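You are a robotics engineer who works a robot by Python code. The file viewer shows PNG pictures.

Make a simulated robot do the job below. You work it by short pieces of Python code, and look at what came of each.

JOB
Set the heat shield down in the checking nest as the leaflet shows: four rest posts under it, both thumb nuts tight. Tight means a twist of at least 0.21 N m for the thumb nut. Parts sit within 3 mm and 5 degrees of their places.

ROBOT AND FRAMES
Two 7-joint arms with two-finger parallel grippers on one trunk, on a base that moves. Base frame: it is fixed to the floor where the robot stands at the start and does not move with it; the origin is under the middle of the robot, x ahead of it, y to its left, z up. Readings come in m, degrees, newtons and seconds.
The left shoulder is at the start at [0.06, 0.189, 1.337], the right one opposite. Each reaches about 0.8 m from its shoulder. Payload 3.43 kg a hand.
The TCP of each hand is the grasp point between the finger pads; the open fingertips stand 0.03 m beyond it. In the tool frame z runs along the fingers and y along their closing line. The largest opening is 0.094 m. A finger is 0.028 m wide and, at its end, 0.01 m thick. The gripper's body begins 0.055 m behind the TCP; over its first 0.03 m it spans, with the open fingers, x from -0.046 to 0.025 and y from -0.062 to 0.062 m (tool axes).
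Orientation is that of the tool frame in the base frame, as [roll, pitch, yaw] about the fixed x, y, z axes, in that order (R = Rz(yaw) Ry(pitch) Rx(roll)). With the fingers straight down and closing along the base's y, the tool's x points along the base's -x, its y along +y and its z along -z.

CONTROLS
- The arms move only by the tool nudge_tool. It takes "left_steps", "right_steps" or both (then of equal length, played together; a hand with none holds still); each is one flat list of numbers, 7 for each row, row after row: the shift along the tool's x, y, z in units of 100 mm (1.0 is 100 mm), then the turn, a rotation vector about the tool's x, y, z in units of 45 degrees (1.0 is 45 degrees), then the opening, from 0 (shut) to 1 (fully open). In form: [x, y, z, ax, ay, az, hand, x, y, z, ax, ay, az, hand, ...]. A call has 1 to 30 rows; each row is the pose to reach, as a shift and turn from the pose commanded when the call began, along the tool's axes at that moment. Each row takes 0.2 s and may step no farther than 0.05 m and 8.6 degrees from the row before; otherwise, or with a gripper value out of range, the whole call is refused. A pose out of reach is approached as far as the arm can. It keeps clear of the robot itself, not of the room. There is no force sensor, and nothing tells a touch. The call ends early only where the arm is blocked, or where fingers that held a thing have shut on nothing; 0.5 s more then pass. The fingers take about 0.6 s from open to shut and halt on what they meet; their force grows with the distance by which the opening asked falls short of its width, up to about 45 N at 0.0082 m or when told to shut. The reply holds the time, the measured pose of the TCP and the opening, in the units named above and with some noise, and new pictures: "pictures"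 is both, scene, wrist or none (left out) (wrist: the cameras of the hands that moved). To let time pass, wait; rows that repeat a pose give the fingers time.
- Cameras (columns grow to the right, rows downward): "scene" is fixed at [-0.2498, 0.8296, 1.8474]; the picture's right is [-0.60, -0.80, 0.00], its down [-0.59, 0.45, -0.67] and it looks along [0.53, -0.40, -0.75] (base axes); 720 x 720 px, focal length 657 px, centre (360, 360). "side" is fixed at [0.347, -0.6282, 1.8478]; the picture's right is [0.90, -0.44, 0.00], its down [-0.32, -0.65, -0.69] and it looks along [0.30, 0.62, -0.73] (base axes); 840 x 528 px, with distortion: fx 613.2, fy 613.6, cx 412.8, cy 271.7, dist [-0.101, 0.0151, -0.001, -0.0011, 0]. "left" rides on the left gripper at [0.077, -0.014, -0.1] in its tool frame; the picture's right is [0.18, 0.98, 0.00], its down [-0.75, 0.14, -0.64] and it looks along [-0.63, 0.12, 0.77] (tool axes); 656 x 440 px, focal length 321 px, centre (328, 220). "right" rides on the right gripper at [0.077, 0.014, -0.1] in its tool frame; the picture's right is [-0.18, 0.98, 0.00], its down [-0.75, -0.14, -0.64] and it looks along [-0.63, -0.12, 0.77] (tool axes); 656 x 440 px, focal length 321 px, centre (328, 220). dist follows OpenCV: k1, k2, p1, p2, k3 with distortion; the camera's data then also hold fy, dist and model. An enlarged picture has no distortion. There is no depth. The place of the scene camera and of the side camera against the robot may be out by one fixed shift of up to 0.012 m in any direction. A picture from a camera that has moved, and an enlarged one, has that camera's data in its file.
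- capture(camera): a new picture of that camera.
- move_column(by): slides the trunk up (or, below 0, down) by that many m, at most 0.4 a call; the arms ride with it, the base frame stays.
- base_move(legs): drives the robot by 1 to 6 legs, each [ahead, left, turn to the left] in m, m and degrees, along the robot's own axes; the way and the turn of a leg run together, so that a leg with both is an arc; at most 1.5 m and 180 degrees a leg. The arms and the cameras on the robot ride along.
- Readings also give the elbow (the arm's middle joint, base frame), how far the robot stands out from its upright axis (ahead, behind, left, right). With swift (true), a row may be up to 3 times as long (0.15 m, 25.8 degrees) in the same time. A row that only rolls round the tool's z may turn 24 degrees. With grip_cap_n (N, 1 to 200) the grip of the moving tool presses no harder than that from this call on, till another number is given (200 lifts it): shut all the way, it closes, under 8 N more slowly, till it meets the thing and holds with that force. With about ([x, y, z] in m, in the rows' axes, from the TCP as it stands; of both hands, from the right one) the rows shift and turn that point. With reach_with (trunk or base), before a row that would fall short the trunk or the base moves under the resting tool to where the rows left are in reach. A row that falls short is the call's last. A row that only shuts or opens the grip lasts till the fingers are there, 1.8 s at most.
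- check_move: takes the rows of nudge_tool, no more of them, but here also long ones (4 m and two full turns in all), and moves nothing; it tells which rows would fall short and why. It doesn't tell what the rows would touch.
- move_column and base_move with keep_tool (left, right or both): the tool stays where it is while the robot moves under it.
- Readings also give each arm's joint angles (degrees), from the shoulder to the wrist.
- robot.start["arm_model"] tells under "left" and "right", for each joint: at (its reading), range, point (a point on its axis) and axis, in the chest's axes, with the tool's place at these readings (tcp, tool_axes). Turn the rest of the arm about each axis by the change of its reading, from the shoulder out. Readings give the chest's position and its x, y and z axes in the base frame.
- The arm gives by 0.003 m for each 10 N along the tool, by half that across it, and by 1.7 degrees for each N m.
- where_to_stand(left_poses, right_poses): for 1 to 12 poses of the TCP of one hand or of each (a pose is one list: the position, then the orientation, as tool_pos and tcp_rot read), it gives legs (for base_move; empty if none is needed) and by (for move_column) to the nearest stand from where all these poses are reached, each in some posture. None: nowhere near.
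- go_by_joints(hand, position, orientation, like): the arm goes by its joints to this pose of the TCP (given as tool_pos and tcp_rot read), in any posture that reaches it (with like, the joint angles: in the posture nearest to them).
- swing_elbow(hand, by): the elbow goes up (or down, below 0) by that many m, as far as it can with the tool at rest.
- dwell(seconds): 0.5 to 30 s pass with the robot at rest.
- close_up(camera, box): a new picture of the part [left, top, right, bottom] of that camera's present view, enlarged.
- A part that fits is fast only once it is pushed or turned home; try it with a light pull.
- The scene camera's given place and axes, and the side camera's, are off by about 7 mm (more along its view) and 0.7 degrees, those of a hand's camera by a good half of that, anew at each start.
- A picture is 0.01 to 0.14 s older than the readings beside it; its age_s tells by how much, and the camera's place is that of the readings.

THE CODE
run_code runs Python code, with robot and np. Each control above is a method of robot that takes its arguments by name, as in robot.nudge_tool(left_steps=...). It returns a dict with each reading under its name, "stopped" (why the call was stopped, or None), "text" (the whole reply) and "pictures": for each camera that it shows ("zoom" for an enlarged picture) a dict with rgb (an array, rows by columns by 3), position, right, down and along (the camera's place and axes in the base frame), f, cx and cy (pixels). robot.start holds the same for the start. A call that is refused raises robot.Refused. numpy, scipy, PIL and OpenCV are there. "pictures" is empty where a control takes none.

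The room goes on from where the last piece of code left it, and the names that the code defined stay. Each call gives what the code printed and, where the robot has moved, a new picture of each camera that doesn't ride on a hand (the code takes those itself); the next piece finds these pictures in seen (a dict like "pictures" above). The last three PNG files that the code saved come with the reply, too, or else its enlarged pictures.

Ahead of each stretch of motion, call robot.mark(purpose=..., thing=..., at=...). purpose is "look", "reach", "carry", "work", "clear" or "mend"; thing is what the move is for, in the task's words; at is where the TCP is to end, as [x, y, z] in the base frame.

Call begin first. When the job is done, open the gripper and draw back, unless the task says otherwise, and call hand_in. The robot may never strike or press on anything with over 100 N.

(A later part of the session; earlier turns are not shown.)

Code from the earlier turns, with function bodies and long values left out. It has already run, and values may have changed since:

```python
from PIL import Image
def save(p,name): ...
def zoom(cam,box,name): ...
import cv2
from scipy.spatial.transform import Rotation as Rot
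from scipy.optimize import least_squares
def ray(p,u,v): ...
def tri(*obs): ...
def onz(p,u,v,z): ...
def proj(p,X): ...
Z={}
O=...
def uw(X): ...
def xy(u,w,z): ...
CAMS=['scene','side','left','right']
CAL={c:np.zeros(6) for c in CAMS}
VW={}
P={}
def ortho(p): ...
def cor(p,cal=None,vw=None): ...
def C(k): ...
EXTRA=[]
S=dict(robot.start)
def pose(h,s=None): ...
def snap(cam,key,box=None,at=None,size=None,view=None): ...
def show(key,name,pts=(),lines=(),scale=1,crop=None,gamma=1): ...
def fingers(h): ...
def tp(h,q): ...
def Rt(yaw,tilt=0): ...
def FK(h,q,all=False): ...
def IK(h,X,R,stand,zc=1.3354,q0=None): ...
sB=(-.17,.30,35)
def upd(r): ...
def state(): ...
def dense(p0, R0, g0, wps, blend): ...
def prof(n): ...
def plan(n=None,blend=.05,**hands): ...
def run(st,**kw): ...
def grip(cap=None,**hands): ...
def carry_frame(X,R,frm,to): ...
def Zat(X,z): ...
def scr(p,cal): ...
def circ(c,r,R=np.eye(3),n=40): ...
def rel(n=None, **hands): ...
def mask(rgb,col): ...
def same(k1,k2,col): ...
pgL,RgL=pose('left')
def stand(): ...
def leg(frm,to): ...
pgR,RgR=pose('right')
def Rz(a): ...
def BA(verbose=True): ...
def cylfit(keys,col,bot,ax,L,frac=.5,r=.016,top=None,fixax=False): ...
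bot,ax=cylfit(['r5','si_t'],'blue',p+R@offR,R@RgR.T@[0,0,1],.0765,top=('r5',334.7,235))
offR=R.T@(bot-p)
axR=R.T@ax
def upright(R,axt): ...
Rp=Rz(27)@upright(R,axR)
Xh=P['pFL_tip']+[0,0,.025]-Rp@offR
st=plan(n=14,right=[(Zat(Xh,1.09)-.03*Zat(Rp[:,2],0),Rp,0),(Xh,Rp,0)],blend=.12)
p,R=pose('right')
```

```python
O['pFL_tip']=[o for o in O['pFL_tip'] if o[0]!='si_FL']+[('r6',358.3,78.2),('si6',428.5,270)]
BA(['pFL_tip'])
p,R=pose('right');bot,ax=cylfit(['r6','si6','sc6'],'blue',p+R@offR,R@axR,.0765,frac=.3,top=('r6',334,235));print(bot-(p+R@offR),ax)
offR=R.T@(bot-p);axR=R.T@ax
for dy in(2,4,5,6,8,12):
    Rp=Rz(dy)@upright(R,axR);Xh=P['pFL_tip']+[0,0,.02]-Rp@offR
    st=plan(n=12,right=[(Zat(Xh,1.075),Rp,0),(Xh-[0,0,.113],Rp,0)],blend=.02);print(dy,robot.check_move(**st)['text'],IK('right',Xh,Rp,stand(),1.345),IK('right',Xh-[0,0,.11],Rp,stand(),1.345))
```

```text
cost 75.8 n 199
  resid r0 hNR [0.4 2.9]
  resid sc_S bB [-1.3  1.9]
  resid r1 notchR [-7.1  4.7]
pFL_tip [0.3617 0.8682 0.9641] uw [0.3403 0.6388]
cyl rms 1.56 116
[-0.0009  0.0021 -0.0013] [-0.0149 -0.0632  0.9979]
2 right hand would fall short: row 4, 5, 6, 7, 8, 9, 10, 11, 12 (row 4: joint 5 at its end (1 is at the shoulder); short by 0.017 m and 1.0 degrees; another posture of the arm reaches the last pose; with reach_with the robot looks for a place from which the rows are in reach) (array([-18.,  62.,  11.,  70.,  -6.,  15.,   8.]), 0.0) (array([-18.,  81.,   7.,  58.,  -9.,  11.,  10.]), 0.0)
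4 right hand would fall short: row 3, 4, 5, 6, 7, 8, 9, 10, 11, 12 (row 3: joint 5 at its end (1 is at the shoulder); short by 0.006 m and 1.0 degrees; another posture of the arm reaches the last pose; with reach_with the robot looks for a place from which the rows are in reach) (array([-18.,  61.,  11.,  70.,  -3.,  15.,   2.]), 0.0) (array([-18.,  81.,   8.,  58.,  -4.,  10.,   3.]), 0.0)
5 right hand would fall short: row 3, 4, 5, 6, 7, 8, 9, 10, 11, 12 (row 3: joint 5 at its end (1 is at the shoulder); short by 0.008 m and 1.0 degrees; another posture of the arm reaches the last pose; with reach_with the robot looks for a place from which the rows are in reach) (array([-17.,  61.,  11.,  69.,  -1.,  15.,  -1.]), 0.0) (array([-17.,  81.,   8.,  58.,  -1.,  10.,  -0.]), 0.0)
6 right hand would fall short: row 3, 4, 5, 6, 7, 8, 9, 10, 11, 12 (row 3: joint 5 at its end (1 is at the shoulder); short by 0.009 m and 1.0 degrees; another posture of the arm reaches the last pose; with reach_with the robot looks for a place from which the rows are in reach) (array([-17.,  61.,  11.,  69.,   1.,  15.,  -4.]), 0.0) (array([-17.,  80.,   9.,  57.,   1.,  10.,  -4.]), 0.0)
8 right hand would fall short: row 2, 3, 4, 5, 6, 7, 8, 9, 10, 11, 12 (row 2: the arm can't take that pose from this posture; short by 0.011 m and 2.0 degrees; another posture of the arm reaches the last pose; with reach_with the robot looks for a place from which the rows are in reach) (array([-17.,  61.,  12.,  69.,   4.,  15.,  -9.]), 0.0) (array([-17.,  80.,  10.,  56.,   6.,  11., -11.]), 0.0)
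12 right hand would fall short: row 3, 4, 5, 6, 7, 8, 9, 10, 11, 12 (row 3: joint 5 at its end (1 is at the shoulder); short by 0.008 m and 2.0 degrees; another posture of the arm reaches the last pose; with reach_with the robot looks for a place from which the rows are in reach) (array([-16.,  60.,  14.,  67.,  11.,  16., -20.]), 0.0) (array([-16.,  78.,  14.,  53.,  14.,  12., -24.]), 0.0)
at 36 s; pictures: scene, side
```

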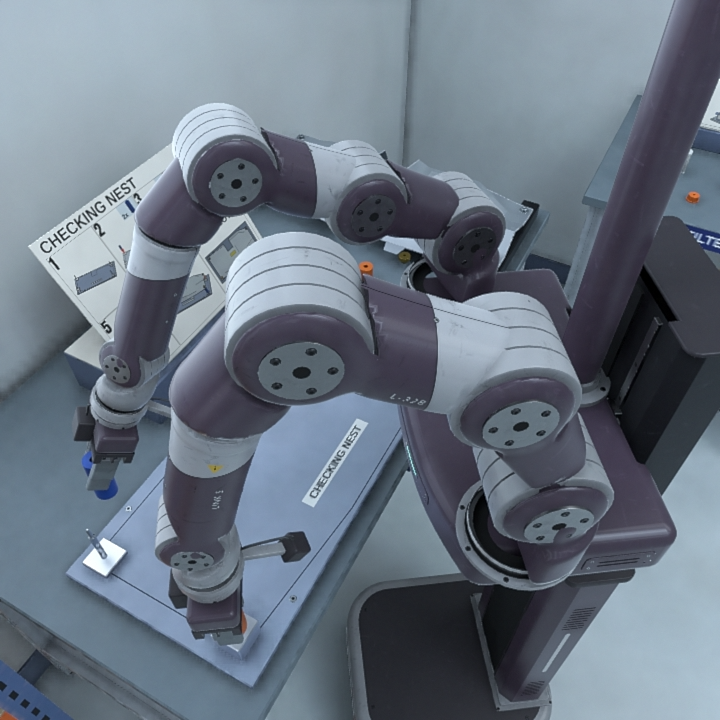

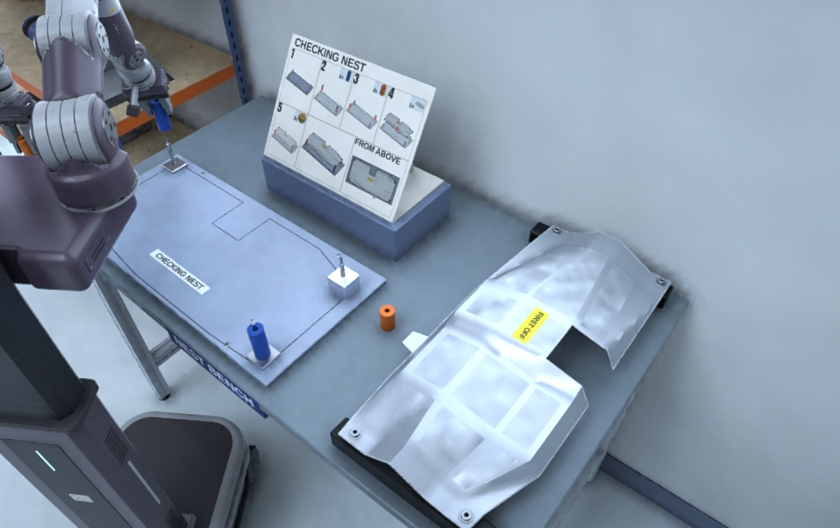

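```python
snap('scene','sc6',at=bot+[0,0,.03],size=140)
p,R=pose('right');bot,ax=cylfit(['r6','si6','sc6'],'blue',p+R@offR,R@axR,.0765,frac=.3);print(bot,ax)
top,e=tri((C('r6'),334,235),(C('si6'),371,61));print(top,e,top-bot)
for k,n in(('r6','a.png'),('sc6','b.png'),('si6','c.png')): show(k,n,pts=[top],lines=[circ(bot,.016),circ(top,.016)],scale=2,crop={'r6':[200,0,460,300],'sc6':[200,180,520,520],'si6':[280,0,560,300]}[k])
```

```text
cyl rms 1.05 116
[0.3682 0.8187 1.0167] [ 0.0111 -0.0038  0.9999]
[0.3673 0.8137 1.0963] [0.0001, 0.0001] [-0.0009 -0.0049  0.0796]
at 36 s; pictures: a.png, b.png, c.png
```

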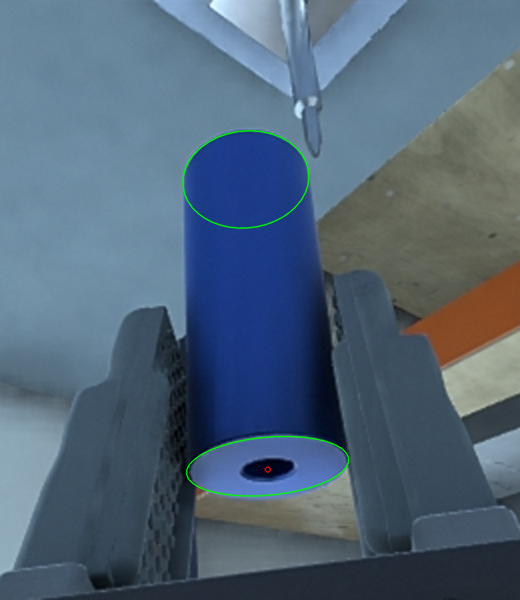

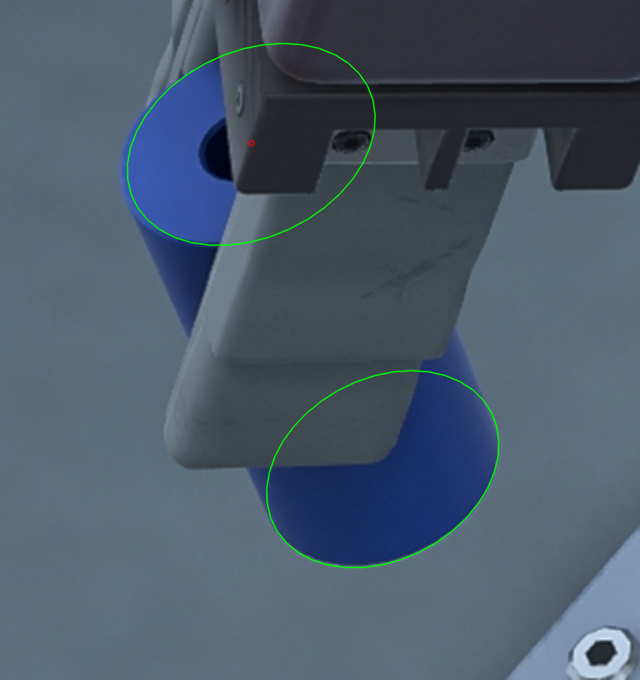

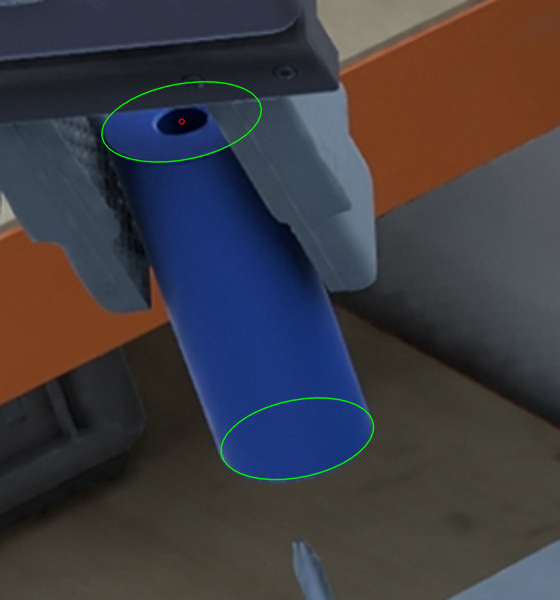

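```python
top=top+[.0002,.0009,-.0003];ax=(top-bot)/np.linalg.norm(top-bot);offR=R.T@(bot-p);axR=R.T@ax
Rp=Rz(5)@upright(R,axR);Xh=P['pFL_tip']+[0,0,.03]-Rp@offR
q1=IK('right',Xh,Rp,stand(),1.345)[0];q0=np.array(S['right_joint angles']);print(q1,[FK('right',q0+(q1-q0)*t)[0].round(3) for t in np.linspace(0,1,5)])
def eul(R): return Rot.from_matrix(R).as_euler('xyz',degrees=True).tolist()
r=upd(robot.go_by_joints(hand='right',position=Xh.tolist(),orientation=eul(Rp),like=q1.tolist()));state();print(Xh,eul(Rp))
snap('right','r7');snap('scene','sc7',at=P['pFL_tip']+[0,0,.02],size=140);snap('side','si7',at=P['pFL_tip']+[0,0,.02],size=140)
p,R=pose('right');bot,ax=cylfit(['r7','si7','sc7'],'blue',p+R@offR,R@axR,.078,frac=.3,fixax=True);print(bot-P['pFL_tip'],ax)
for k,n in(('r7','a.png'),('sc7','b.png'),('si7','c.png')): show(k,n,pts=[P['pFL_tip'],P['padFL']],lines=[circ(Zat(P['pFL_tip'],bot[2]),.016),circ(Zat(P['pFL_tip'],bot[2]+.079),.016)],scale=2 if k=='r7' else 1)
```

```text
[-17.  59.  11.  71.  -1.  14.  -0.] [array([ 0.561, -0.05 , -0.255]), array([ 0.577, -0.033, -0.258]), array([ 0.591, -0.022, -0.262]), array([ 0.603, -0.018, -0.266]), array([ 0.615, -0.02 , -0.27 ])]
Traceback (most recent call last):
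  File "code28", line 5, in <module>
    r=upd(robot.go_by_joints(hand='right',position=Xh.tolist(),orientation=eul(Rp),like=q1.tolist()));state();print(Xh,eul(Rp))
          ~~~~~~~~~~~~~~~~~~^^^^^^^^^^^^^^^^^^^^^^^^^^^^^^^^^^^^^^^^^^^^^^^^^^^^^^^^^^^^^^^^^^^^^^^^
Refused: it found no way there; nothing moved
at 36 s; pictures: scene, side
```

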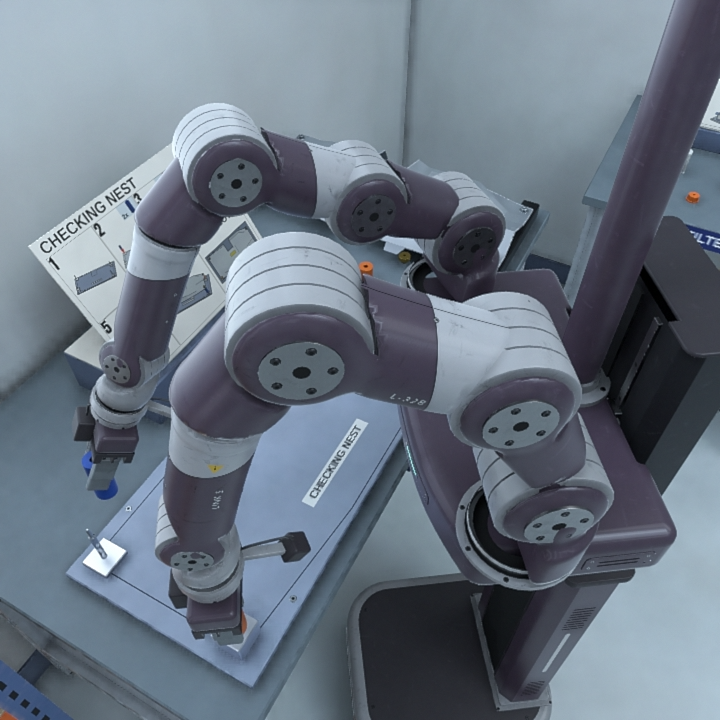

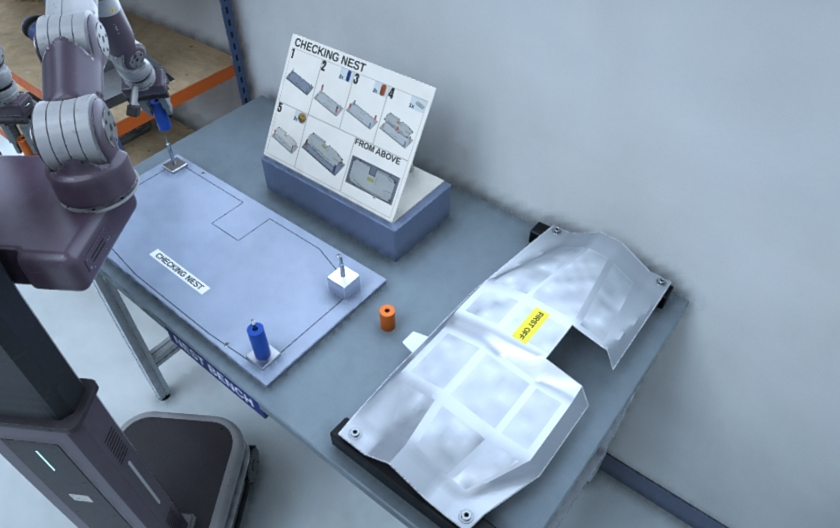

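```python
p,R=pose('right')
for dy in(2,3,4,5,6,7):
    Rp=Rz(dy+1)@upright(R,axR);Xh=P['pFL_tip']+[0,0,.02]-Rp@offR
    w=[(p+(Xh-p)*.05,Rz(dy)@R,0),(Zat(Xh,1.075),Rp,0)]
    print(dy,robot.check_move(**plan(n=6,right=w+[(Xh,Rp,0)],blend=.02))['text'][:130],'|',robot.check_move(**plan(n=12,right=w+[(Xh-[0,0,.113],Rp,0)],blend=.02))['text'][:130])
```

```text
2 right hand would fall short: row 3, 4, 5, 6 (row 3: joint 5 at its end (1 is at the shoulder); short by 0.003 m and 0.0 degrees; a | right hand would fall short: row 4, 5, 6, 7, 8, 9, 10, 12 (row 4: joint 5 at its end (1 is at the shoulder); short by 0.011 m and 
3 right hand would fall short: row 3, 4, 5, 6 (row 3: joint 5 at its end (1 is at the shoulder); short by 0.01 m and 1.0 degrees; an | right hand would fall short: row 3, 4, 5, 6, 7, 8, 9, 10, 11, 12 (row 3: the arm can't take that pose from this posture; short by 
4 every row is in reach | every row is in reach
5 every row is in reach | every row is in reach
6 every row is in reach | every row is in reach
7 every row is in reach | every row is in reach
at 36 s; pictures: scene, side
```

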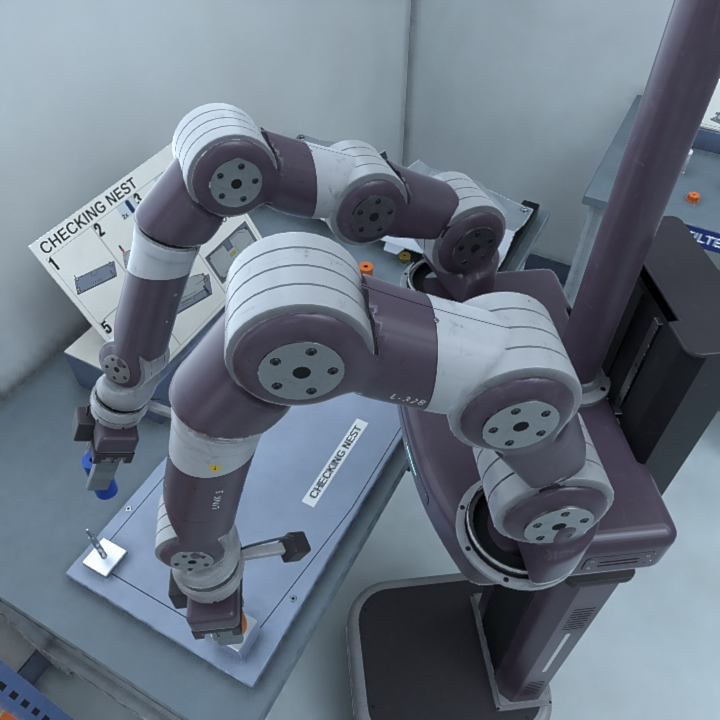

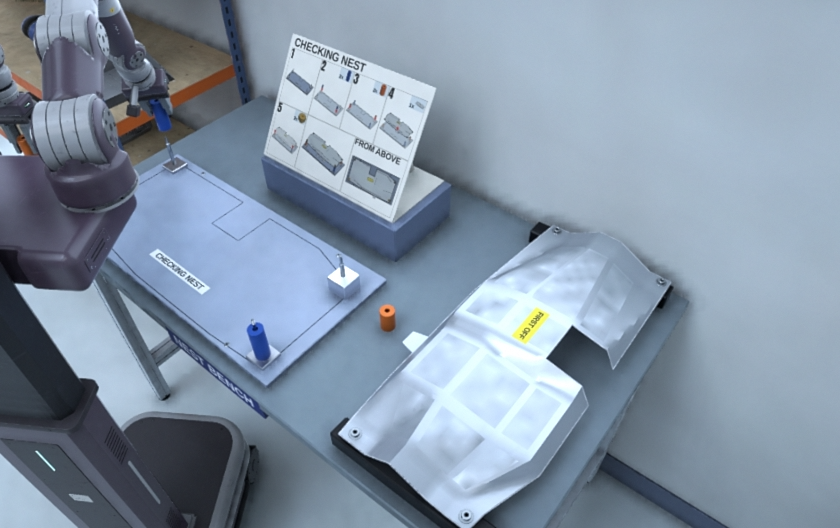

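```python
def go(st,**kw):
    t=robot.check_move(**st)['text']
    if 'every row is in reach' not in t: raise RuntimeError(t)
    return run(st,**kw)
dy=5.5;Rp=Rz(dy+1)@upright(R,axR);Xh=P['pFL_tip']+[0,0,.018]-Rp@offR
go(plan(n=6,right=[(p+(Xh-p)*.05,Rz(dy)@R,0),(Zat(Xh,1.075),Rp,0),(Xh,Rp,0)],blend=.02));state();print(Xh,eul(Rp))
snap('right','r7');snap('scene','sc7',at=P['pFL_tip']+[0,0,.02],size=140);snap('side','si7',at=P['pFL_tip']+[0,0,.02],size=140)
p,R=pose('right');bot,ax=cylfit(['r7','si7','sc7'],'blue',p+R@offR,R@axR,.078,frac=.3,fixax=True);print(bot-P['pFL_tip'],ax)
for k,n in(('r7','a.png'),('sc7','b.png'),('si7','c.png')): show(k,n,pts=[P['pFL_tip'],P['padFL']],lines=[circ(Zat(P['pFL_tip'],bot[2]),.016),circ(Zat(P['pFL_tip'],bot[2]+.079),.016)],scale=2 if k=='r7' else 1)
```

```text
left [0.0646 0.7736 1.1093] uw [0.0308 0.6765] [-179.9, -0.1, -120.9] w 0.0308 [0.4, 21.9, 29.7, 111.4, 0.3, 16.9, -0.8]
right [0.3622 0.8637 1.0537] uw [0.3389 0.6345] [-178.8, 24.3, -99.9] w 0.0356 [-17.2, 72.0, -12.7, 86.2, 1.6, 10.2, -4.8]
t 38.6 base [0.0329, 0.3477, 59.2] chest [0.0367, 0.3523, 1.3448] [-0.17   0.305]
[0.3601 0.8621 1.0556] [-178.85967241795066, 24.16290909573083, -99.85273210760909]
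cyl rms 1.26 115
[0.0018 0.0006 0.0173] [-0.0014 -0.0018  1.    ]
at 39 s; pictures: scene, side, a.png, b.png, c.png
```

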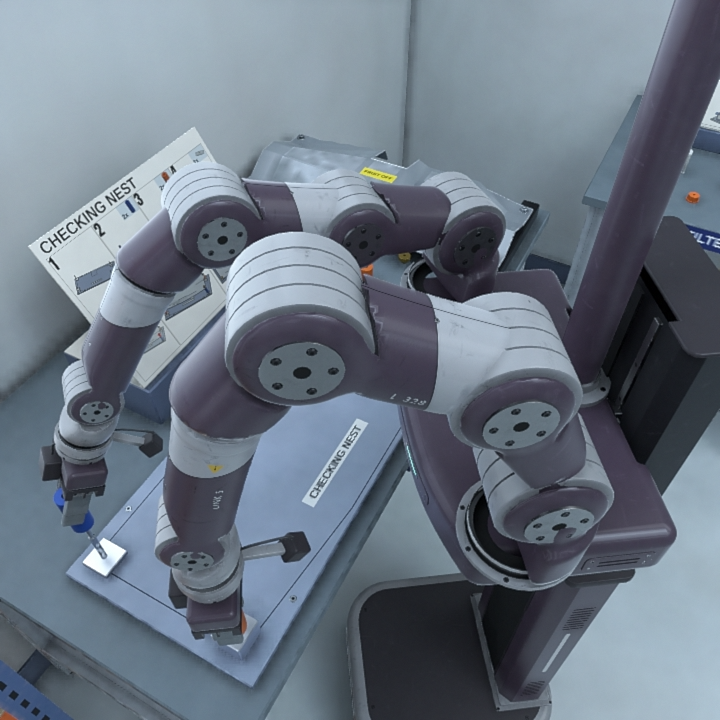

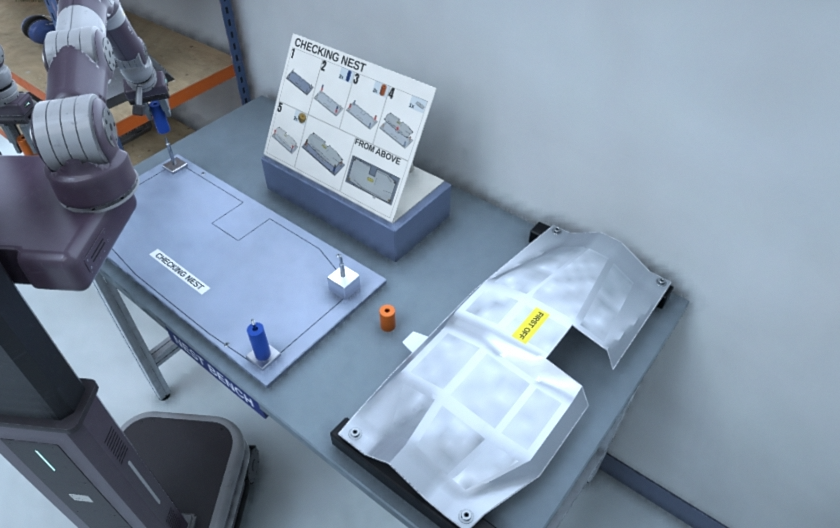

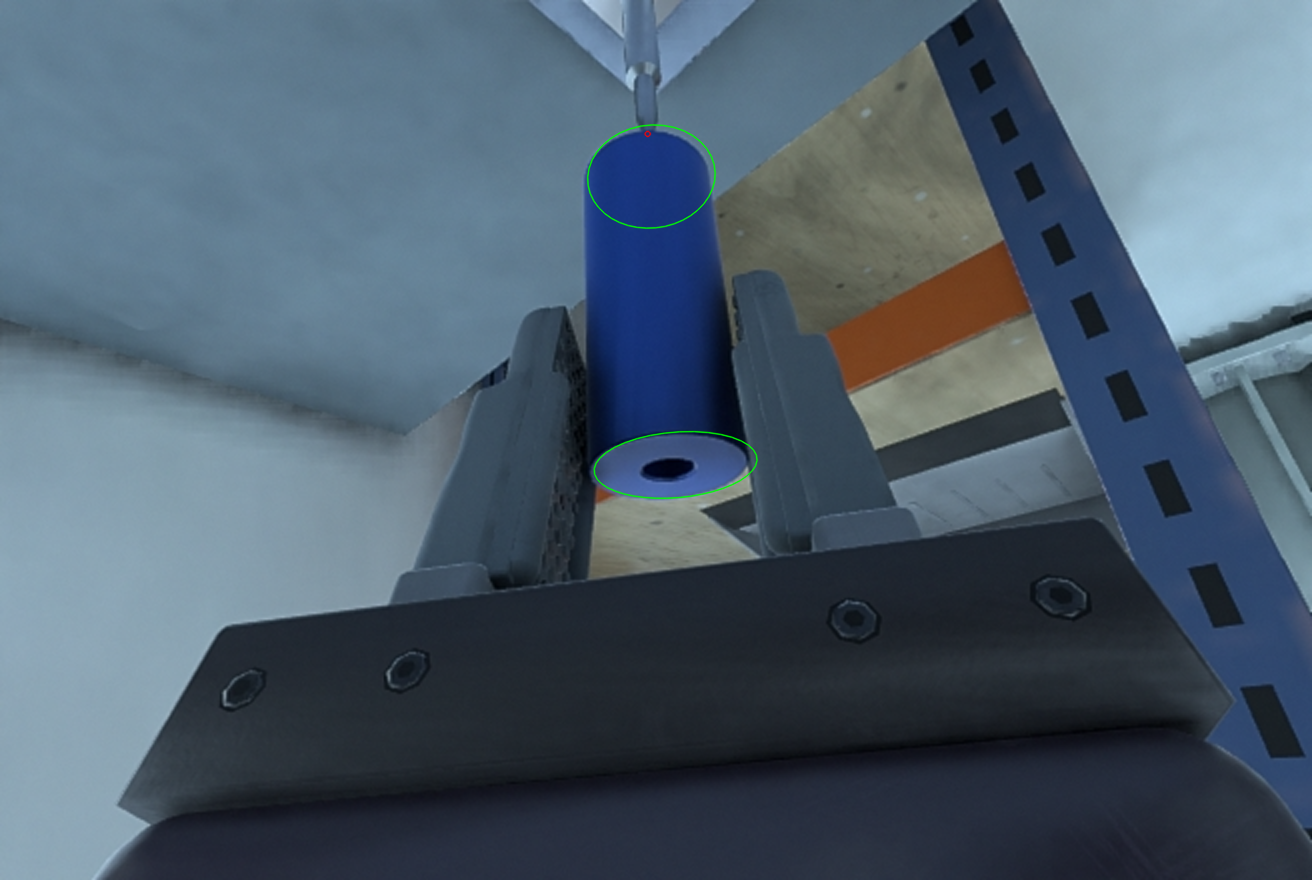

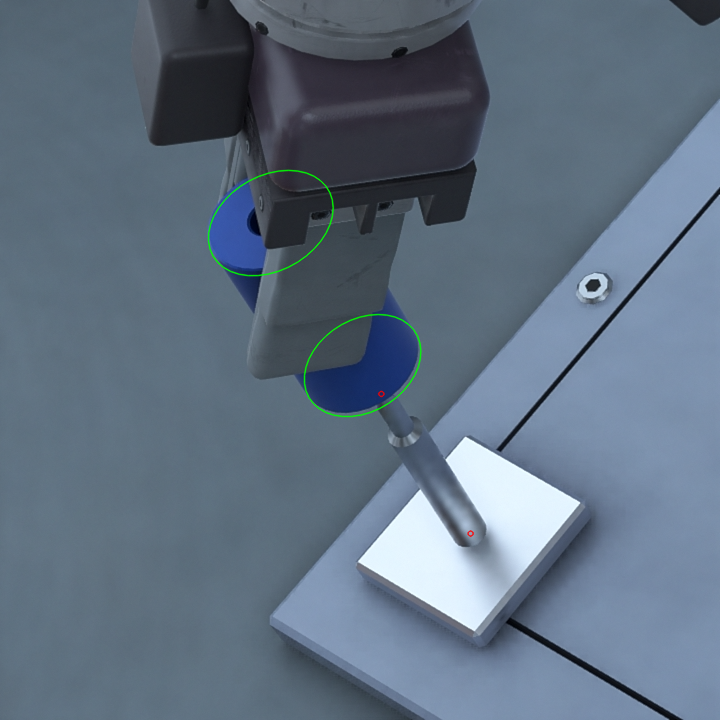

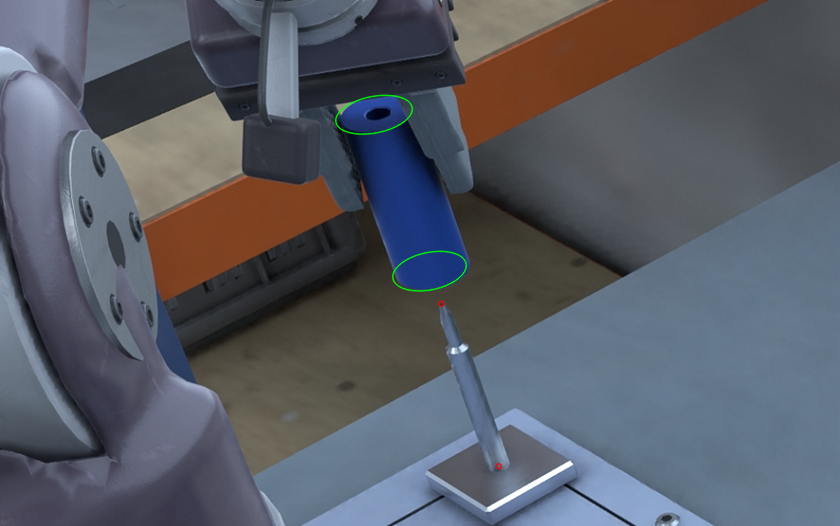

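```python
def rel(n=None,blend=.05,**hands):
    return go(plan(n=n,blend=blend,**{h:[(pose(h)[0]+np.array(d),None,g) for d,g in w] for h,w in hands.items()}))
rel(n=6,right=[((-.0014,-.0005,-.012),0),((-.0014,-.0005,-.05),0)]);snap('right','r8');s=same('r7','r8','blue');print(s);state()
if s>.85:
    rel(n=5,right=[((0,0,-.060),0)]);state();snap('right','r8');print(same('r7','r8','blue'))
show('r8','a.png',scale=2)
snap('side','t1',at=Zat(P['pFL_tip'],.92),size=140);show('t1','b.png',lines=[circ(Zat(P['pFL_tip'],.8735),.016)],scale=1.5)
```

```text
0.9562433297758804
left [0.0659 0.7738 1.1088] uw [0.032  0.6761] [-179.9, -0.1, -120.9] w 0.0308 [0.4, 21.9, 29.7, 111.4, 0.3, 16.9, -0.8]
right [0.3606 0.8612 1.0049] uw [0.3364 0.6329] [-178.9, 24.0, -100.0] w 0.0356 [-17.3, 78.5, -11.0, 81.0, 2.2, 7.3, -5.4]
t 40.2 base [0.0329, 0.3477, 59.2] chest [0.0371, 0.3531, 1.3455] [-0.1693  0.3056]
left [0.0632 0.7719 1.1098] uw [0.0288 0.6755] [-179.9, 0.0, -120.9] w 0.0308 [0.4, 22.0, 29.7, 111.3, 0.3, 16.9, -0.8]
right [0.36   0.8625 0.947 ] uw [0.3364 0.6344] [-178.8, 24.4, -99.8] w 0.0356 [-17.3, 87.8, -9.8, 71.7, 3.0, 5.8, -6.2]
t 41.6 base [0.0329, 0.3477, 59.2] chest [0.0352, 0.3507, 1.3443] [-0.172   0.3042]
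0.9167760567077973
at 42 s; pictures: scene, side, a.png, b.png
```

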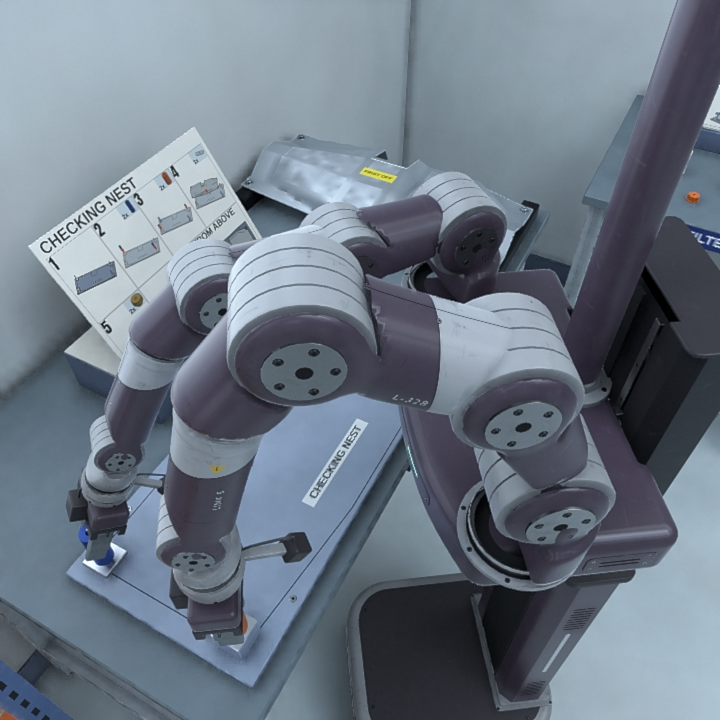

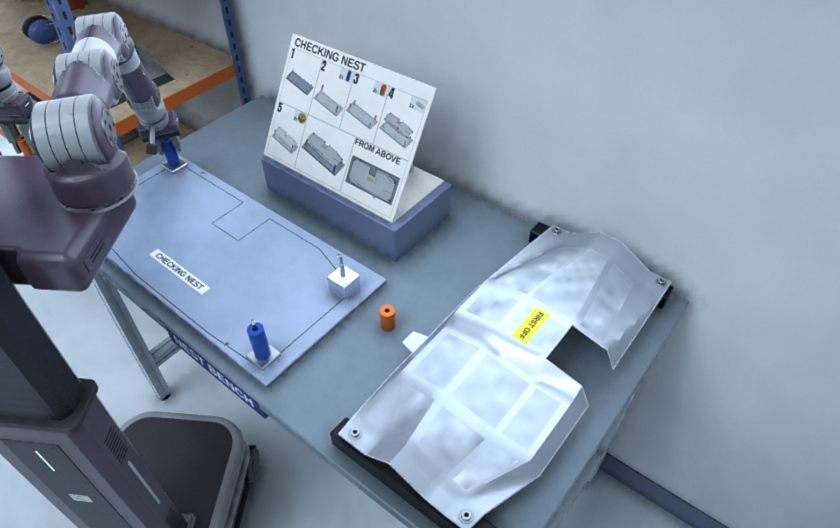

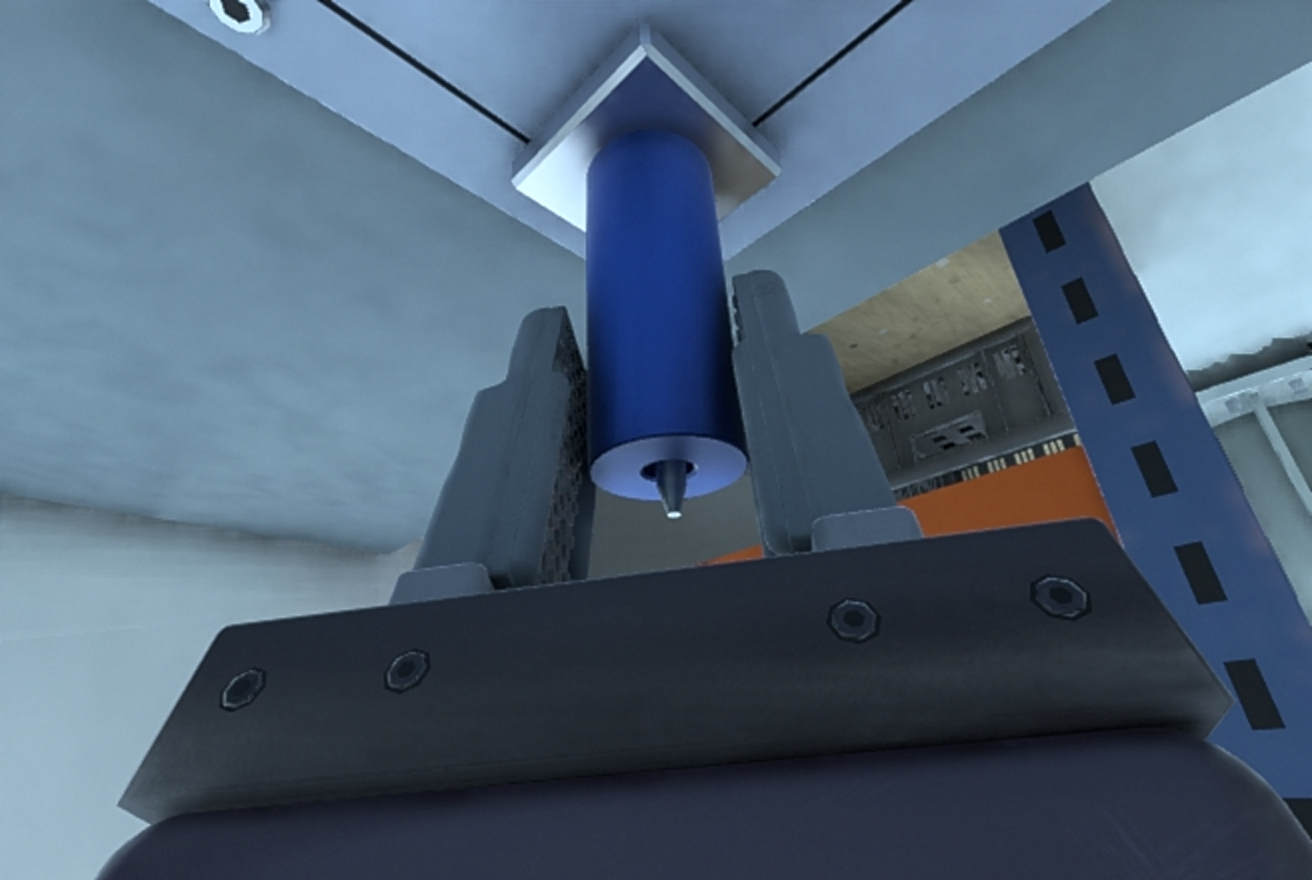

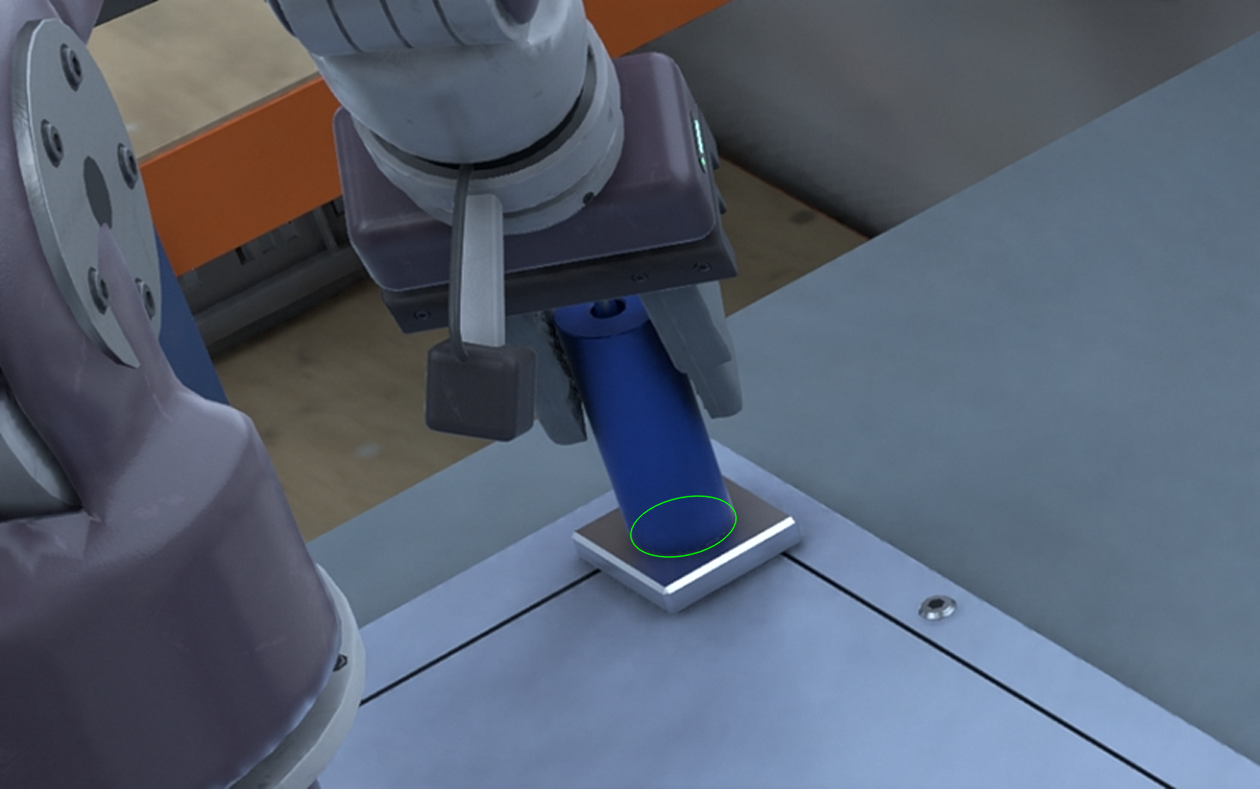

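```python
robot.mark(purpose='clear',thing='blue rest post',at=xy(.33,.61,1.05).tolist())
grip(right=.62)
pl,Rl=pose('left');offL=RgL.T@(Zat(P['oA'],.8515)-pgL);axL=RgL.T@[0,0,1];offL[1]=0;print(offL)
XhL=P['pNL_tip']+[0,0,.018]-Rl@offL
Xg=Zat(P['oB'],.896)
robot.mark(purpose='reach',thing='orange rest post',at=Xg.tolist())
st=plan(right=[(xy(.325,.615,1.05),Rt(52,16),.62),(xy(.32,.40,1.06),Rt(30,0),.62),(xy(.30,-.162,1.06),Rt(-40),.6),(Zat(Xg,.95),Rt(-40),.6)],left=[(Zat(XhL,1.08),Rl,0),(XhL,Rl,0)],blend=.07)
go(st);state()
snap('right','r9');show('r9','a.png',pts=[P['oB'],P['nut1'],P['nut2']],lines=[circ(P['oB'],.016)],scale=2)
snap('left','l12');snap('side','si12',at=P['pNL_tip']+[0,0,.02],size=140)
pl,Rl=pose('left');bot=pl+Rl@offL
for k,n in(('l12','b.png'),('si12','c.png')): show(k,n,pts=[P['pNL_tip'],Zat(P['pNL_tip'],.904)],lines=[circ(Zat(P['pNL_tip'],bot[2]),.016),circ(Zat(P['pNL_tip'],bot[2]+.047),.016)],scale=2 if k=='l12' else 1)
```

```text
[-0.0001  0.      0.0427]
left [0.1302 0.7613 1.043 ] uw [0.0853 0.638 ] [-180.0, -0.1, -120.9] w 0.0308 [-9.5, 35.7, 31.3, 100.0, 0.5, 13.0, 8.9]
right [0.6538 0.1207 0.9465] uw [ 0.2947 -0.1624] [179.8, -0.1, 164.6] w 0.0585 [82.8, 76.6, -0.1, 79.0, 0.6, 24.4, -8.6]
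t 48.6 base [0.0329, 0.3477, 59.2] chest [0.0385, 0.3488, 1.3456] [-0.1698  0.3011]
at 49 s; pictures: scene, side, a.png, b.png, c.png
```

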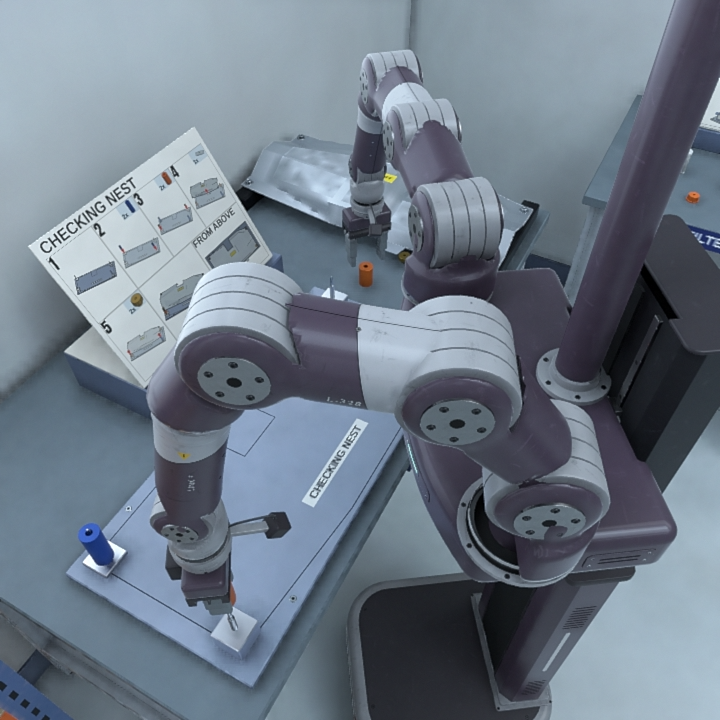

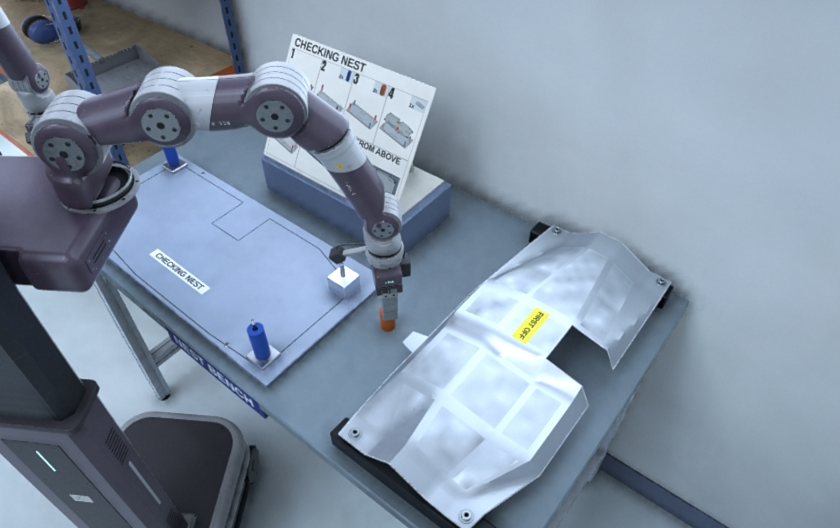

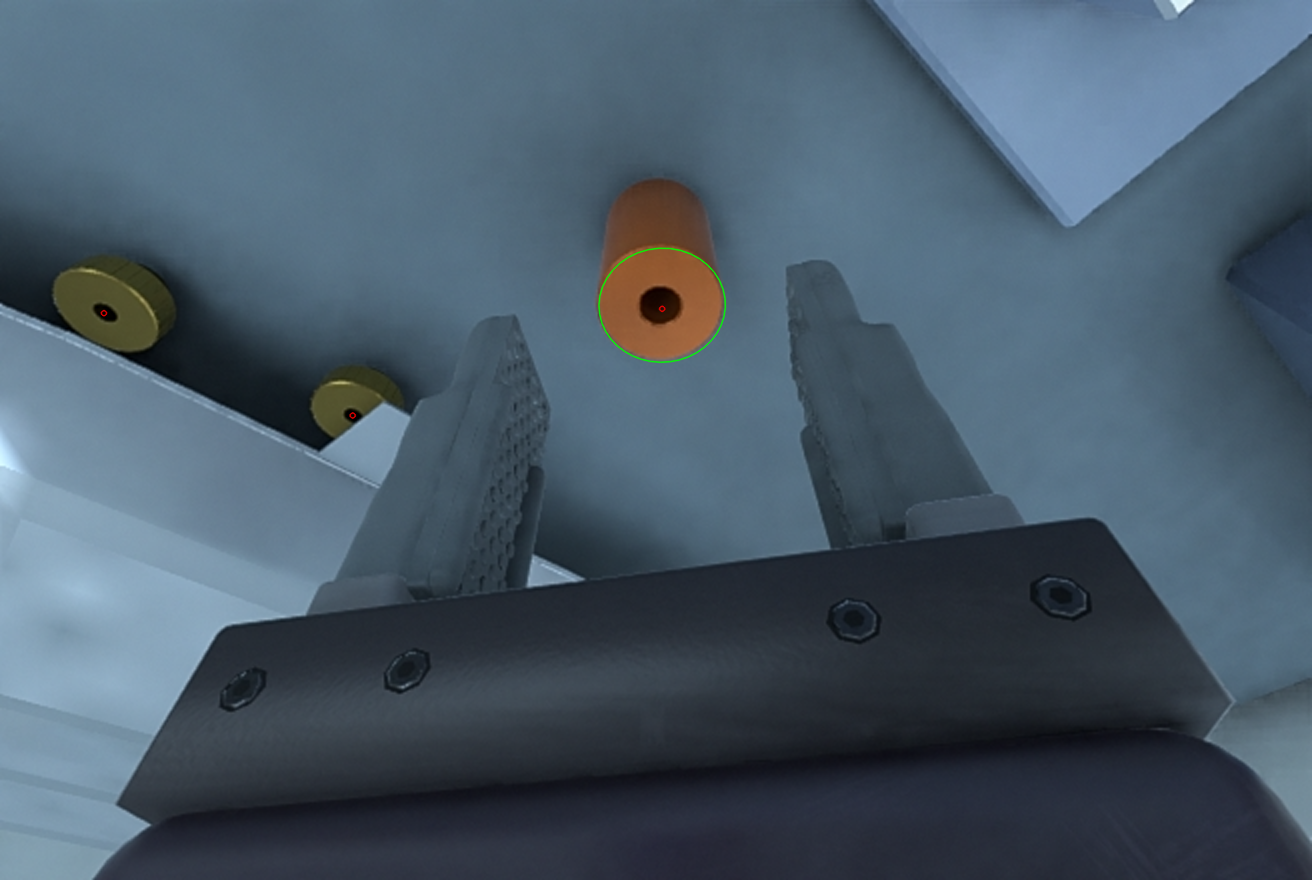

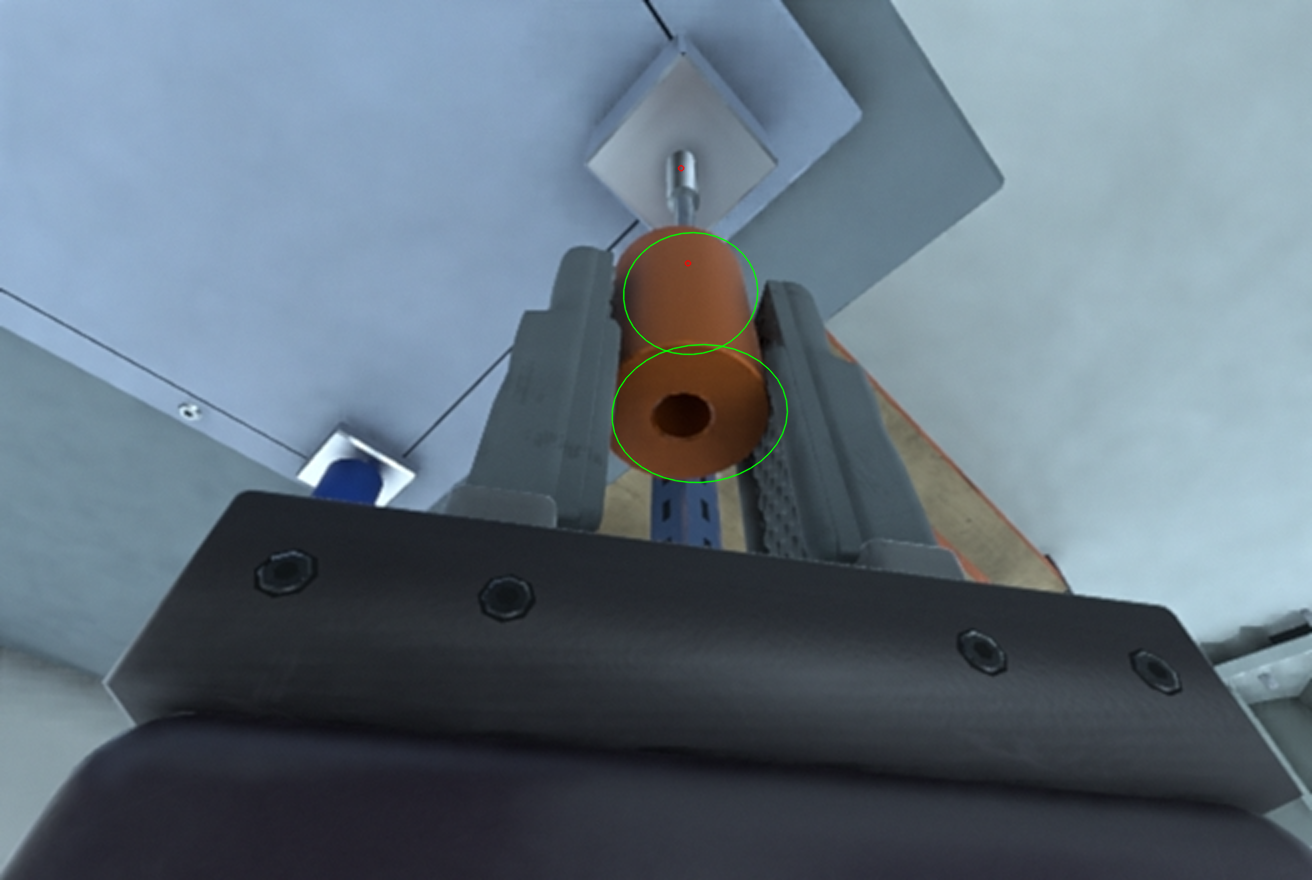

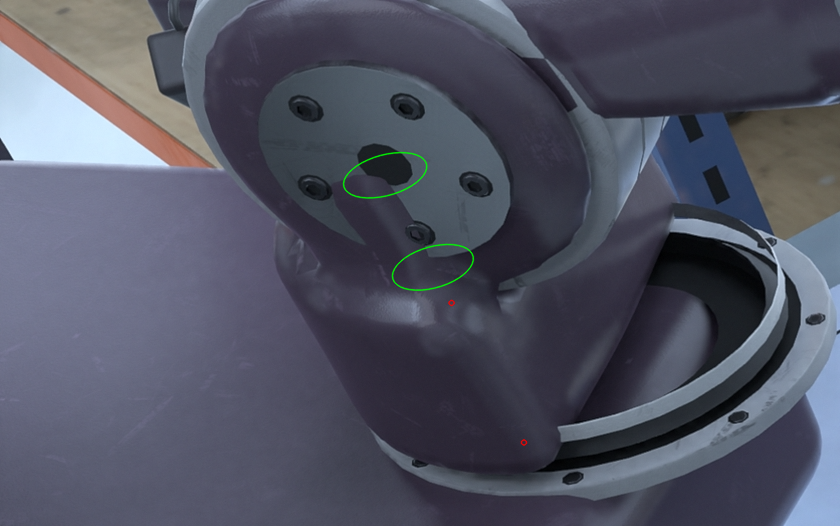

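```python
O['oB'].append(('r9',330.3,152.7));O['nut1'].append(('r9',52.7,156.2));O['nut2'].append(('r9',176.5,207.7))
O['padNL']=[('l12',341,81.7),('l11',265.5,72.3),('sc_NL',237.5,345.5,2),('si_NL',347.5,266,2)];O['scrFL'].append(('l12',94.5,206.3))
EXTRA.append(lambda p,cal:(p['pNL_tip']-p['padNL'])[:2]/.0002)
BA(['pNL_tip','padNL','oB','nut1','nut2','pFR_tip'])
def camtcp(k):
    # TCP pose as it follows from the (refined) camera view
    h=Z[k]['cam'];c=C(k);Rc=np.array([c['right'],c['down'],c['along']]).T;t,M=MOUNT[h]
    Rn=Rc@Rot.from_rotvec(CAL[h][3:]).as_matrix().T;R=Rn@M.T;return c['position']-Rn@CAL[h][:3]-R@t,R
def mount(s):
    t=np.array([.0767,s*.0143,-.1]);al=np.array([-.6302,-s*.1185,.7673]);al/=np.linalg.norm(al);ri=np.cross(al,[0,0,1.]);ri/=np.linalg.norm(ri);return t,np.array([ri,np.cross(al,ri),al]).T
MOUNT={'left':mount(-1),'right':mount(1)};print(MOUNT['left'])
pc,Rc=camtcp('l12');print(pc,eul(Rc),pl)
top=onz(C('l12'),341,207.7,pc[2]+.0035);print(top-P['pNL_tip'])
snap('scene','sc12',at=P['pNL_tip']+[0,0,.0],size=120)
bot,ax=cylfit(['l12','sc12'],'orange',top-[0,0,.047],[0,0,1.],.047,frac=.15,fixax=True,top=('l12',341,207.7));print(bot-P['pNL_tip'])
show('sc12','a.png',pts=[P['pNL_tip']],lines=[circ(top-[0,0,.047],.016)]+fingers('left'))
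```

```text
cost 78.8 n 214
  resid r0 hNR [0.4 2.9]
  resid sc_S bB [-1.3  1.9]
  resid r1 notchR [-7.1  4.6]
oB [0.6534 0.1218 0.8991] uw [ 0.2948 -0.1613]
pFR_tip [0.6078 0.2468 0.9643] uw [ 0.3053 -0.0286]
nut1 [ 0.5945 -0.037   0.8692] uw [ 0.1751 -0.2811]
nut2 [0.6579 0.0023 0.8692] uw [ 0.2491 -0.2718]
pNL_tip [0.1282 0.761  0.9815] uw [0.0834 0.6385]
padNL [0.1282 0.761  0.9042] uw [0.0833 0.6386]
(array([ 0.0767, -0.0143, -0.1   ]), array([[ 0.1848, -0.7541, -0.6302],
       [ 0.9828,  0.1418,  0.1185],
       [-0.    , -0.6413,  0.7673]]))
[0.1318 0.7605 1.0424] [-179.98509848338702, -0.002864142476548835, -120.87879284750049] [0.1302 0.7613 1.043 ]
[0.0037 0.0006 0.0644]
cyl rms 2.51 41
[0.005  0.0012 0.0129]
at 49 s; pictures: a.png
```

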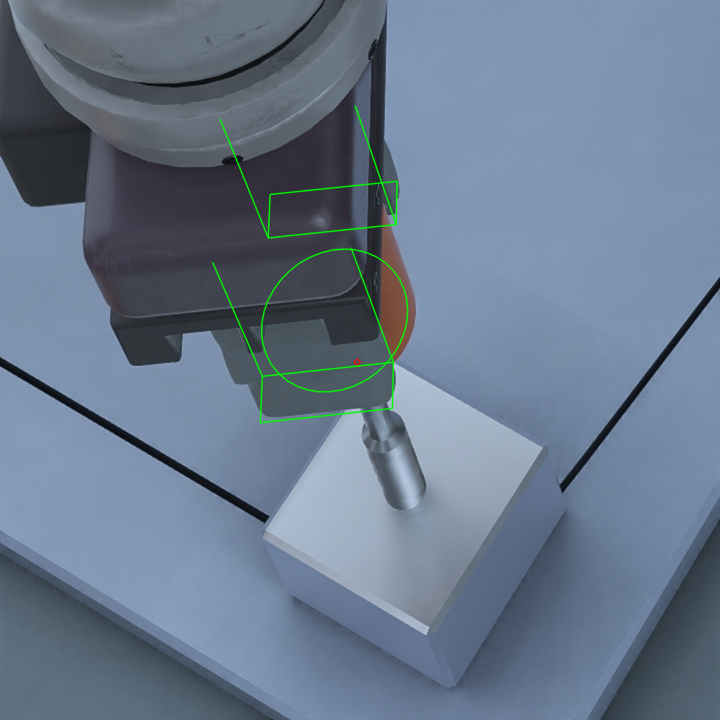

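```python
robot.mark(purpose='carry',thing='orange rest post',at=Zat(P['pNL_tip'],.948).tolist())
dR=Zat(P['oB'],.897)-(pose('right')[0]+camtcp('r9')[0])/2;print(dR)
rel(n=6,left=[((-.003,.0006,-.011),0),((-.003,.0006,-.05),0)],right=[(dR*[1,1,.3],.58),(dR,.5)],blend=.004);snap('left','l13');s=same('l12','l13','orange');print(s);state()
if s>.85:
    rel(n=5,left=[((0,0,-.047),0)],right=[((0,0,0),0)]);state();snap('left','l13');print(same('l12','l13','orange'))
show('l13','a.png',scale=2)
snap('right','r10');show('r10','b.png',scale=2)
```

```text
[-0.0003  0.0009 -0.0503]
0.9843345593243428
left [0.1285 0.7626 0.9931] uw [0.0843 0.6399] [-180.0, -0.1, -120.9] w 0.0308 [-9.1, 43.9, 33.3, 94.5, 0.9, 8.2, 8.2]
right [0.6532 0.1242 0.8971] uw [ 0.2956 -0.159 ] [179.8, 0.0, 164.6] w 0.0483 [82.6, 85.1, 0.1, 71.1, 0.6, 23.5, -8.4]
t 50.2 base [0.0329, 0.3477, 59.2] chest [0.0387, 0.349, 1.3456] [-0.1695  0.3012]
left [0.1269 0.762  0.9498] uw [0.0826 0.64  ] [-180.0, 0.0, -120.9] w 0.0308 [-9.1, 51.8, 34.1, 88.5, 0.9, 5.5, 8.1]
right [0.6536 0.1219 0.8985] uw [ 0.295  -0.1612] [179.8, -0.1, 164.6] w 0.0316 [82.6, 85.2, 0.1, 71.0, 0.4, 23.8, -8.3]
t 51.7 base [0.0329, 0.3477, 59.2] chest [0.0377, 0.348, 1.3465] [-0.1709  0.3007]
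0.9407744874715261
at 52 s; pictures: scene, side, a.png, b.png
```

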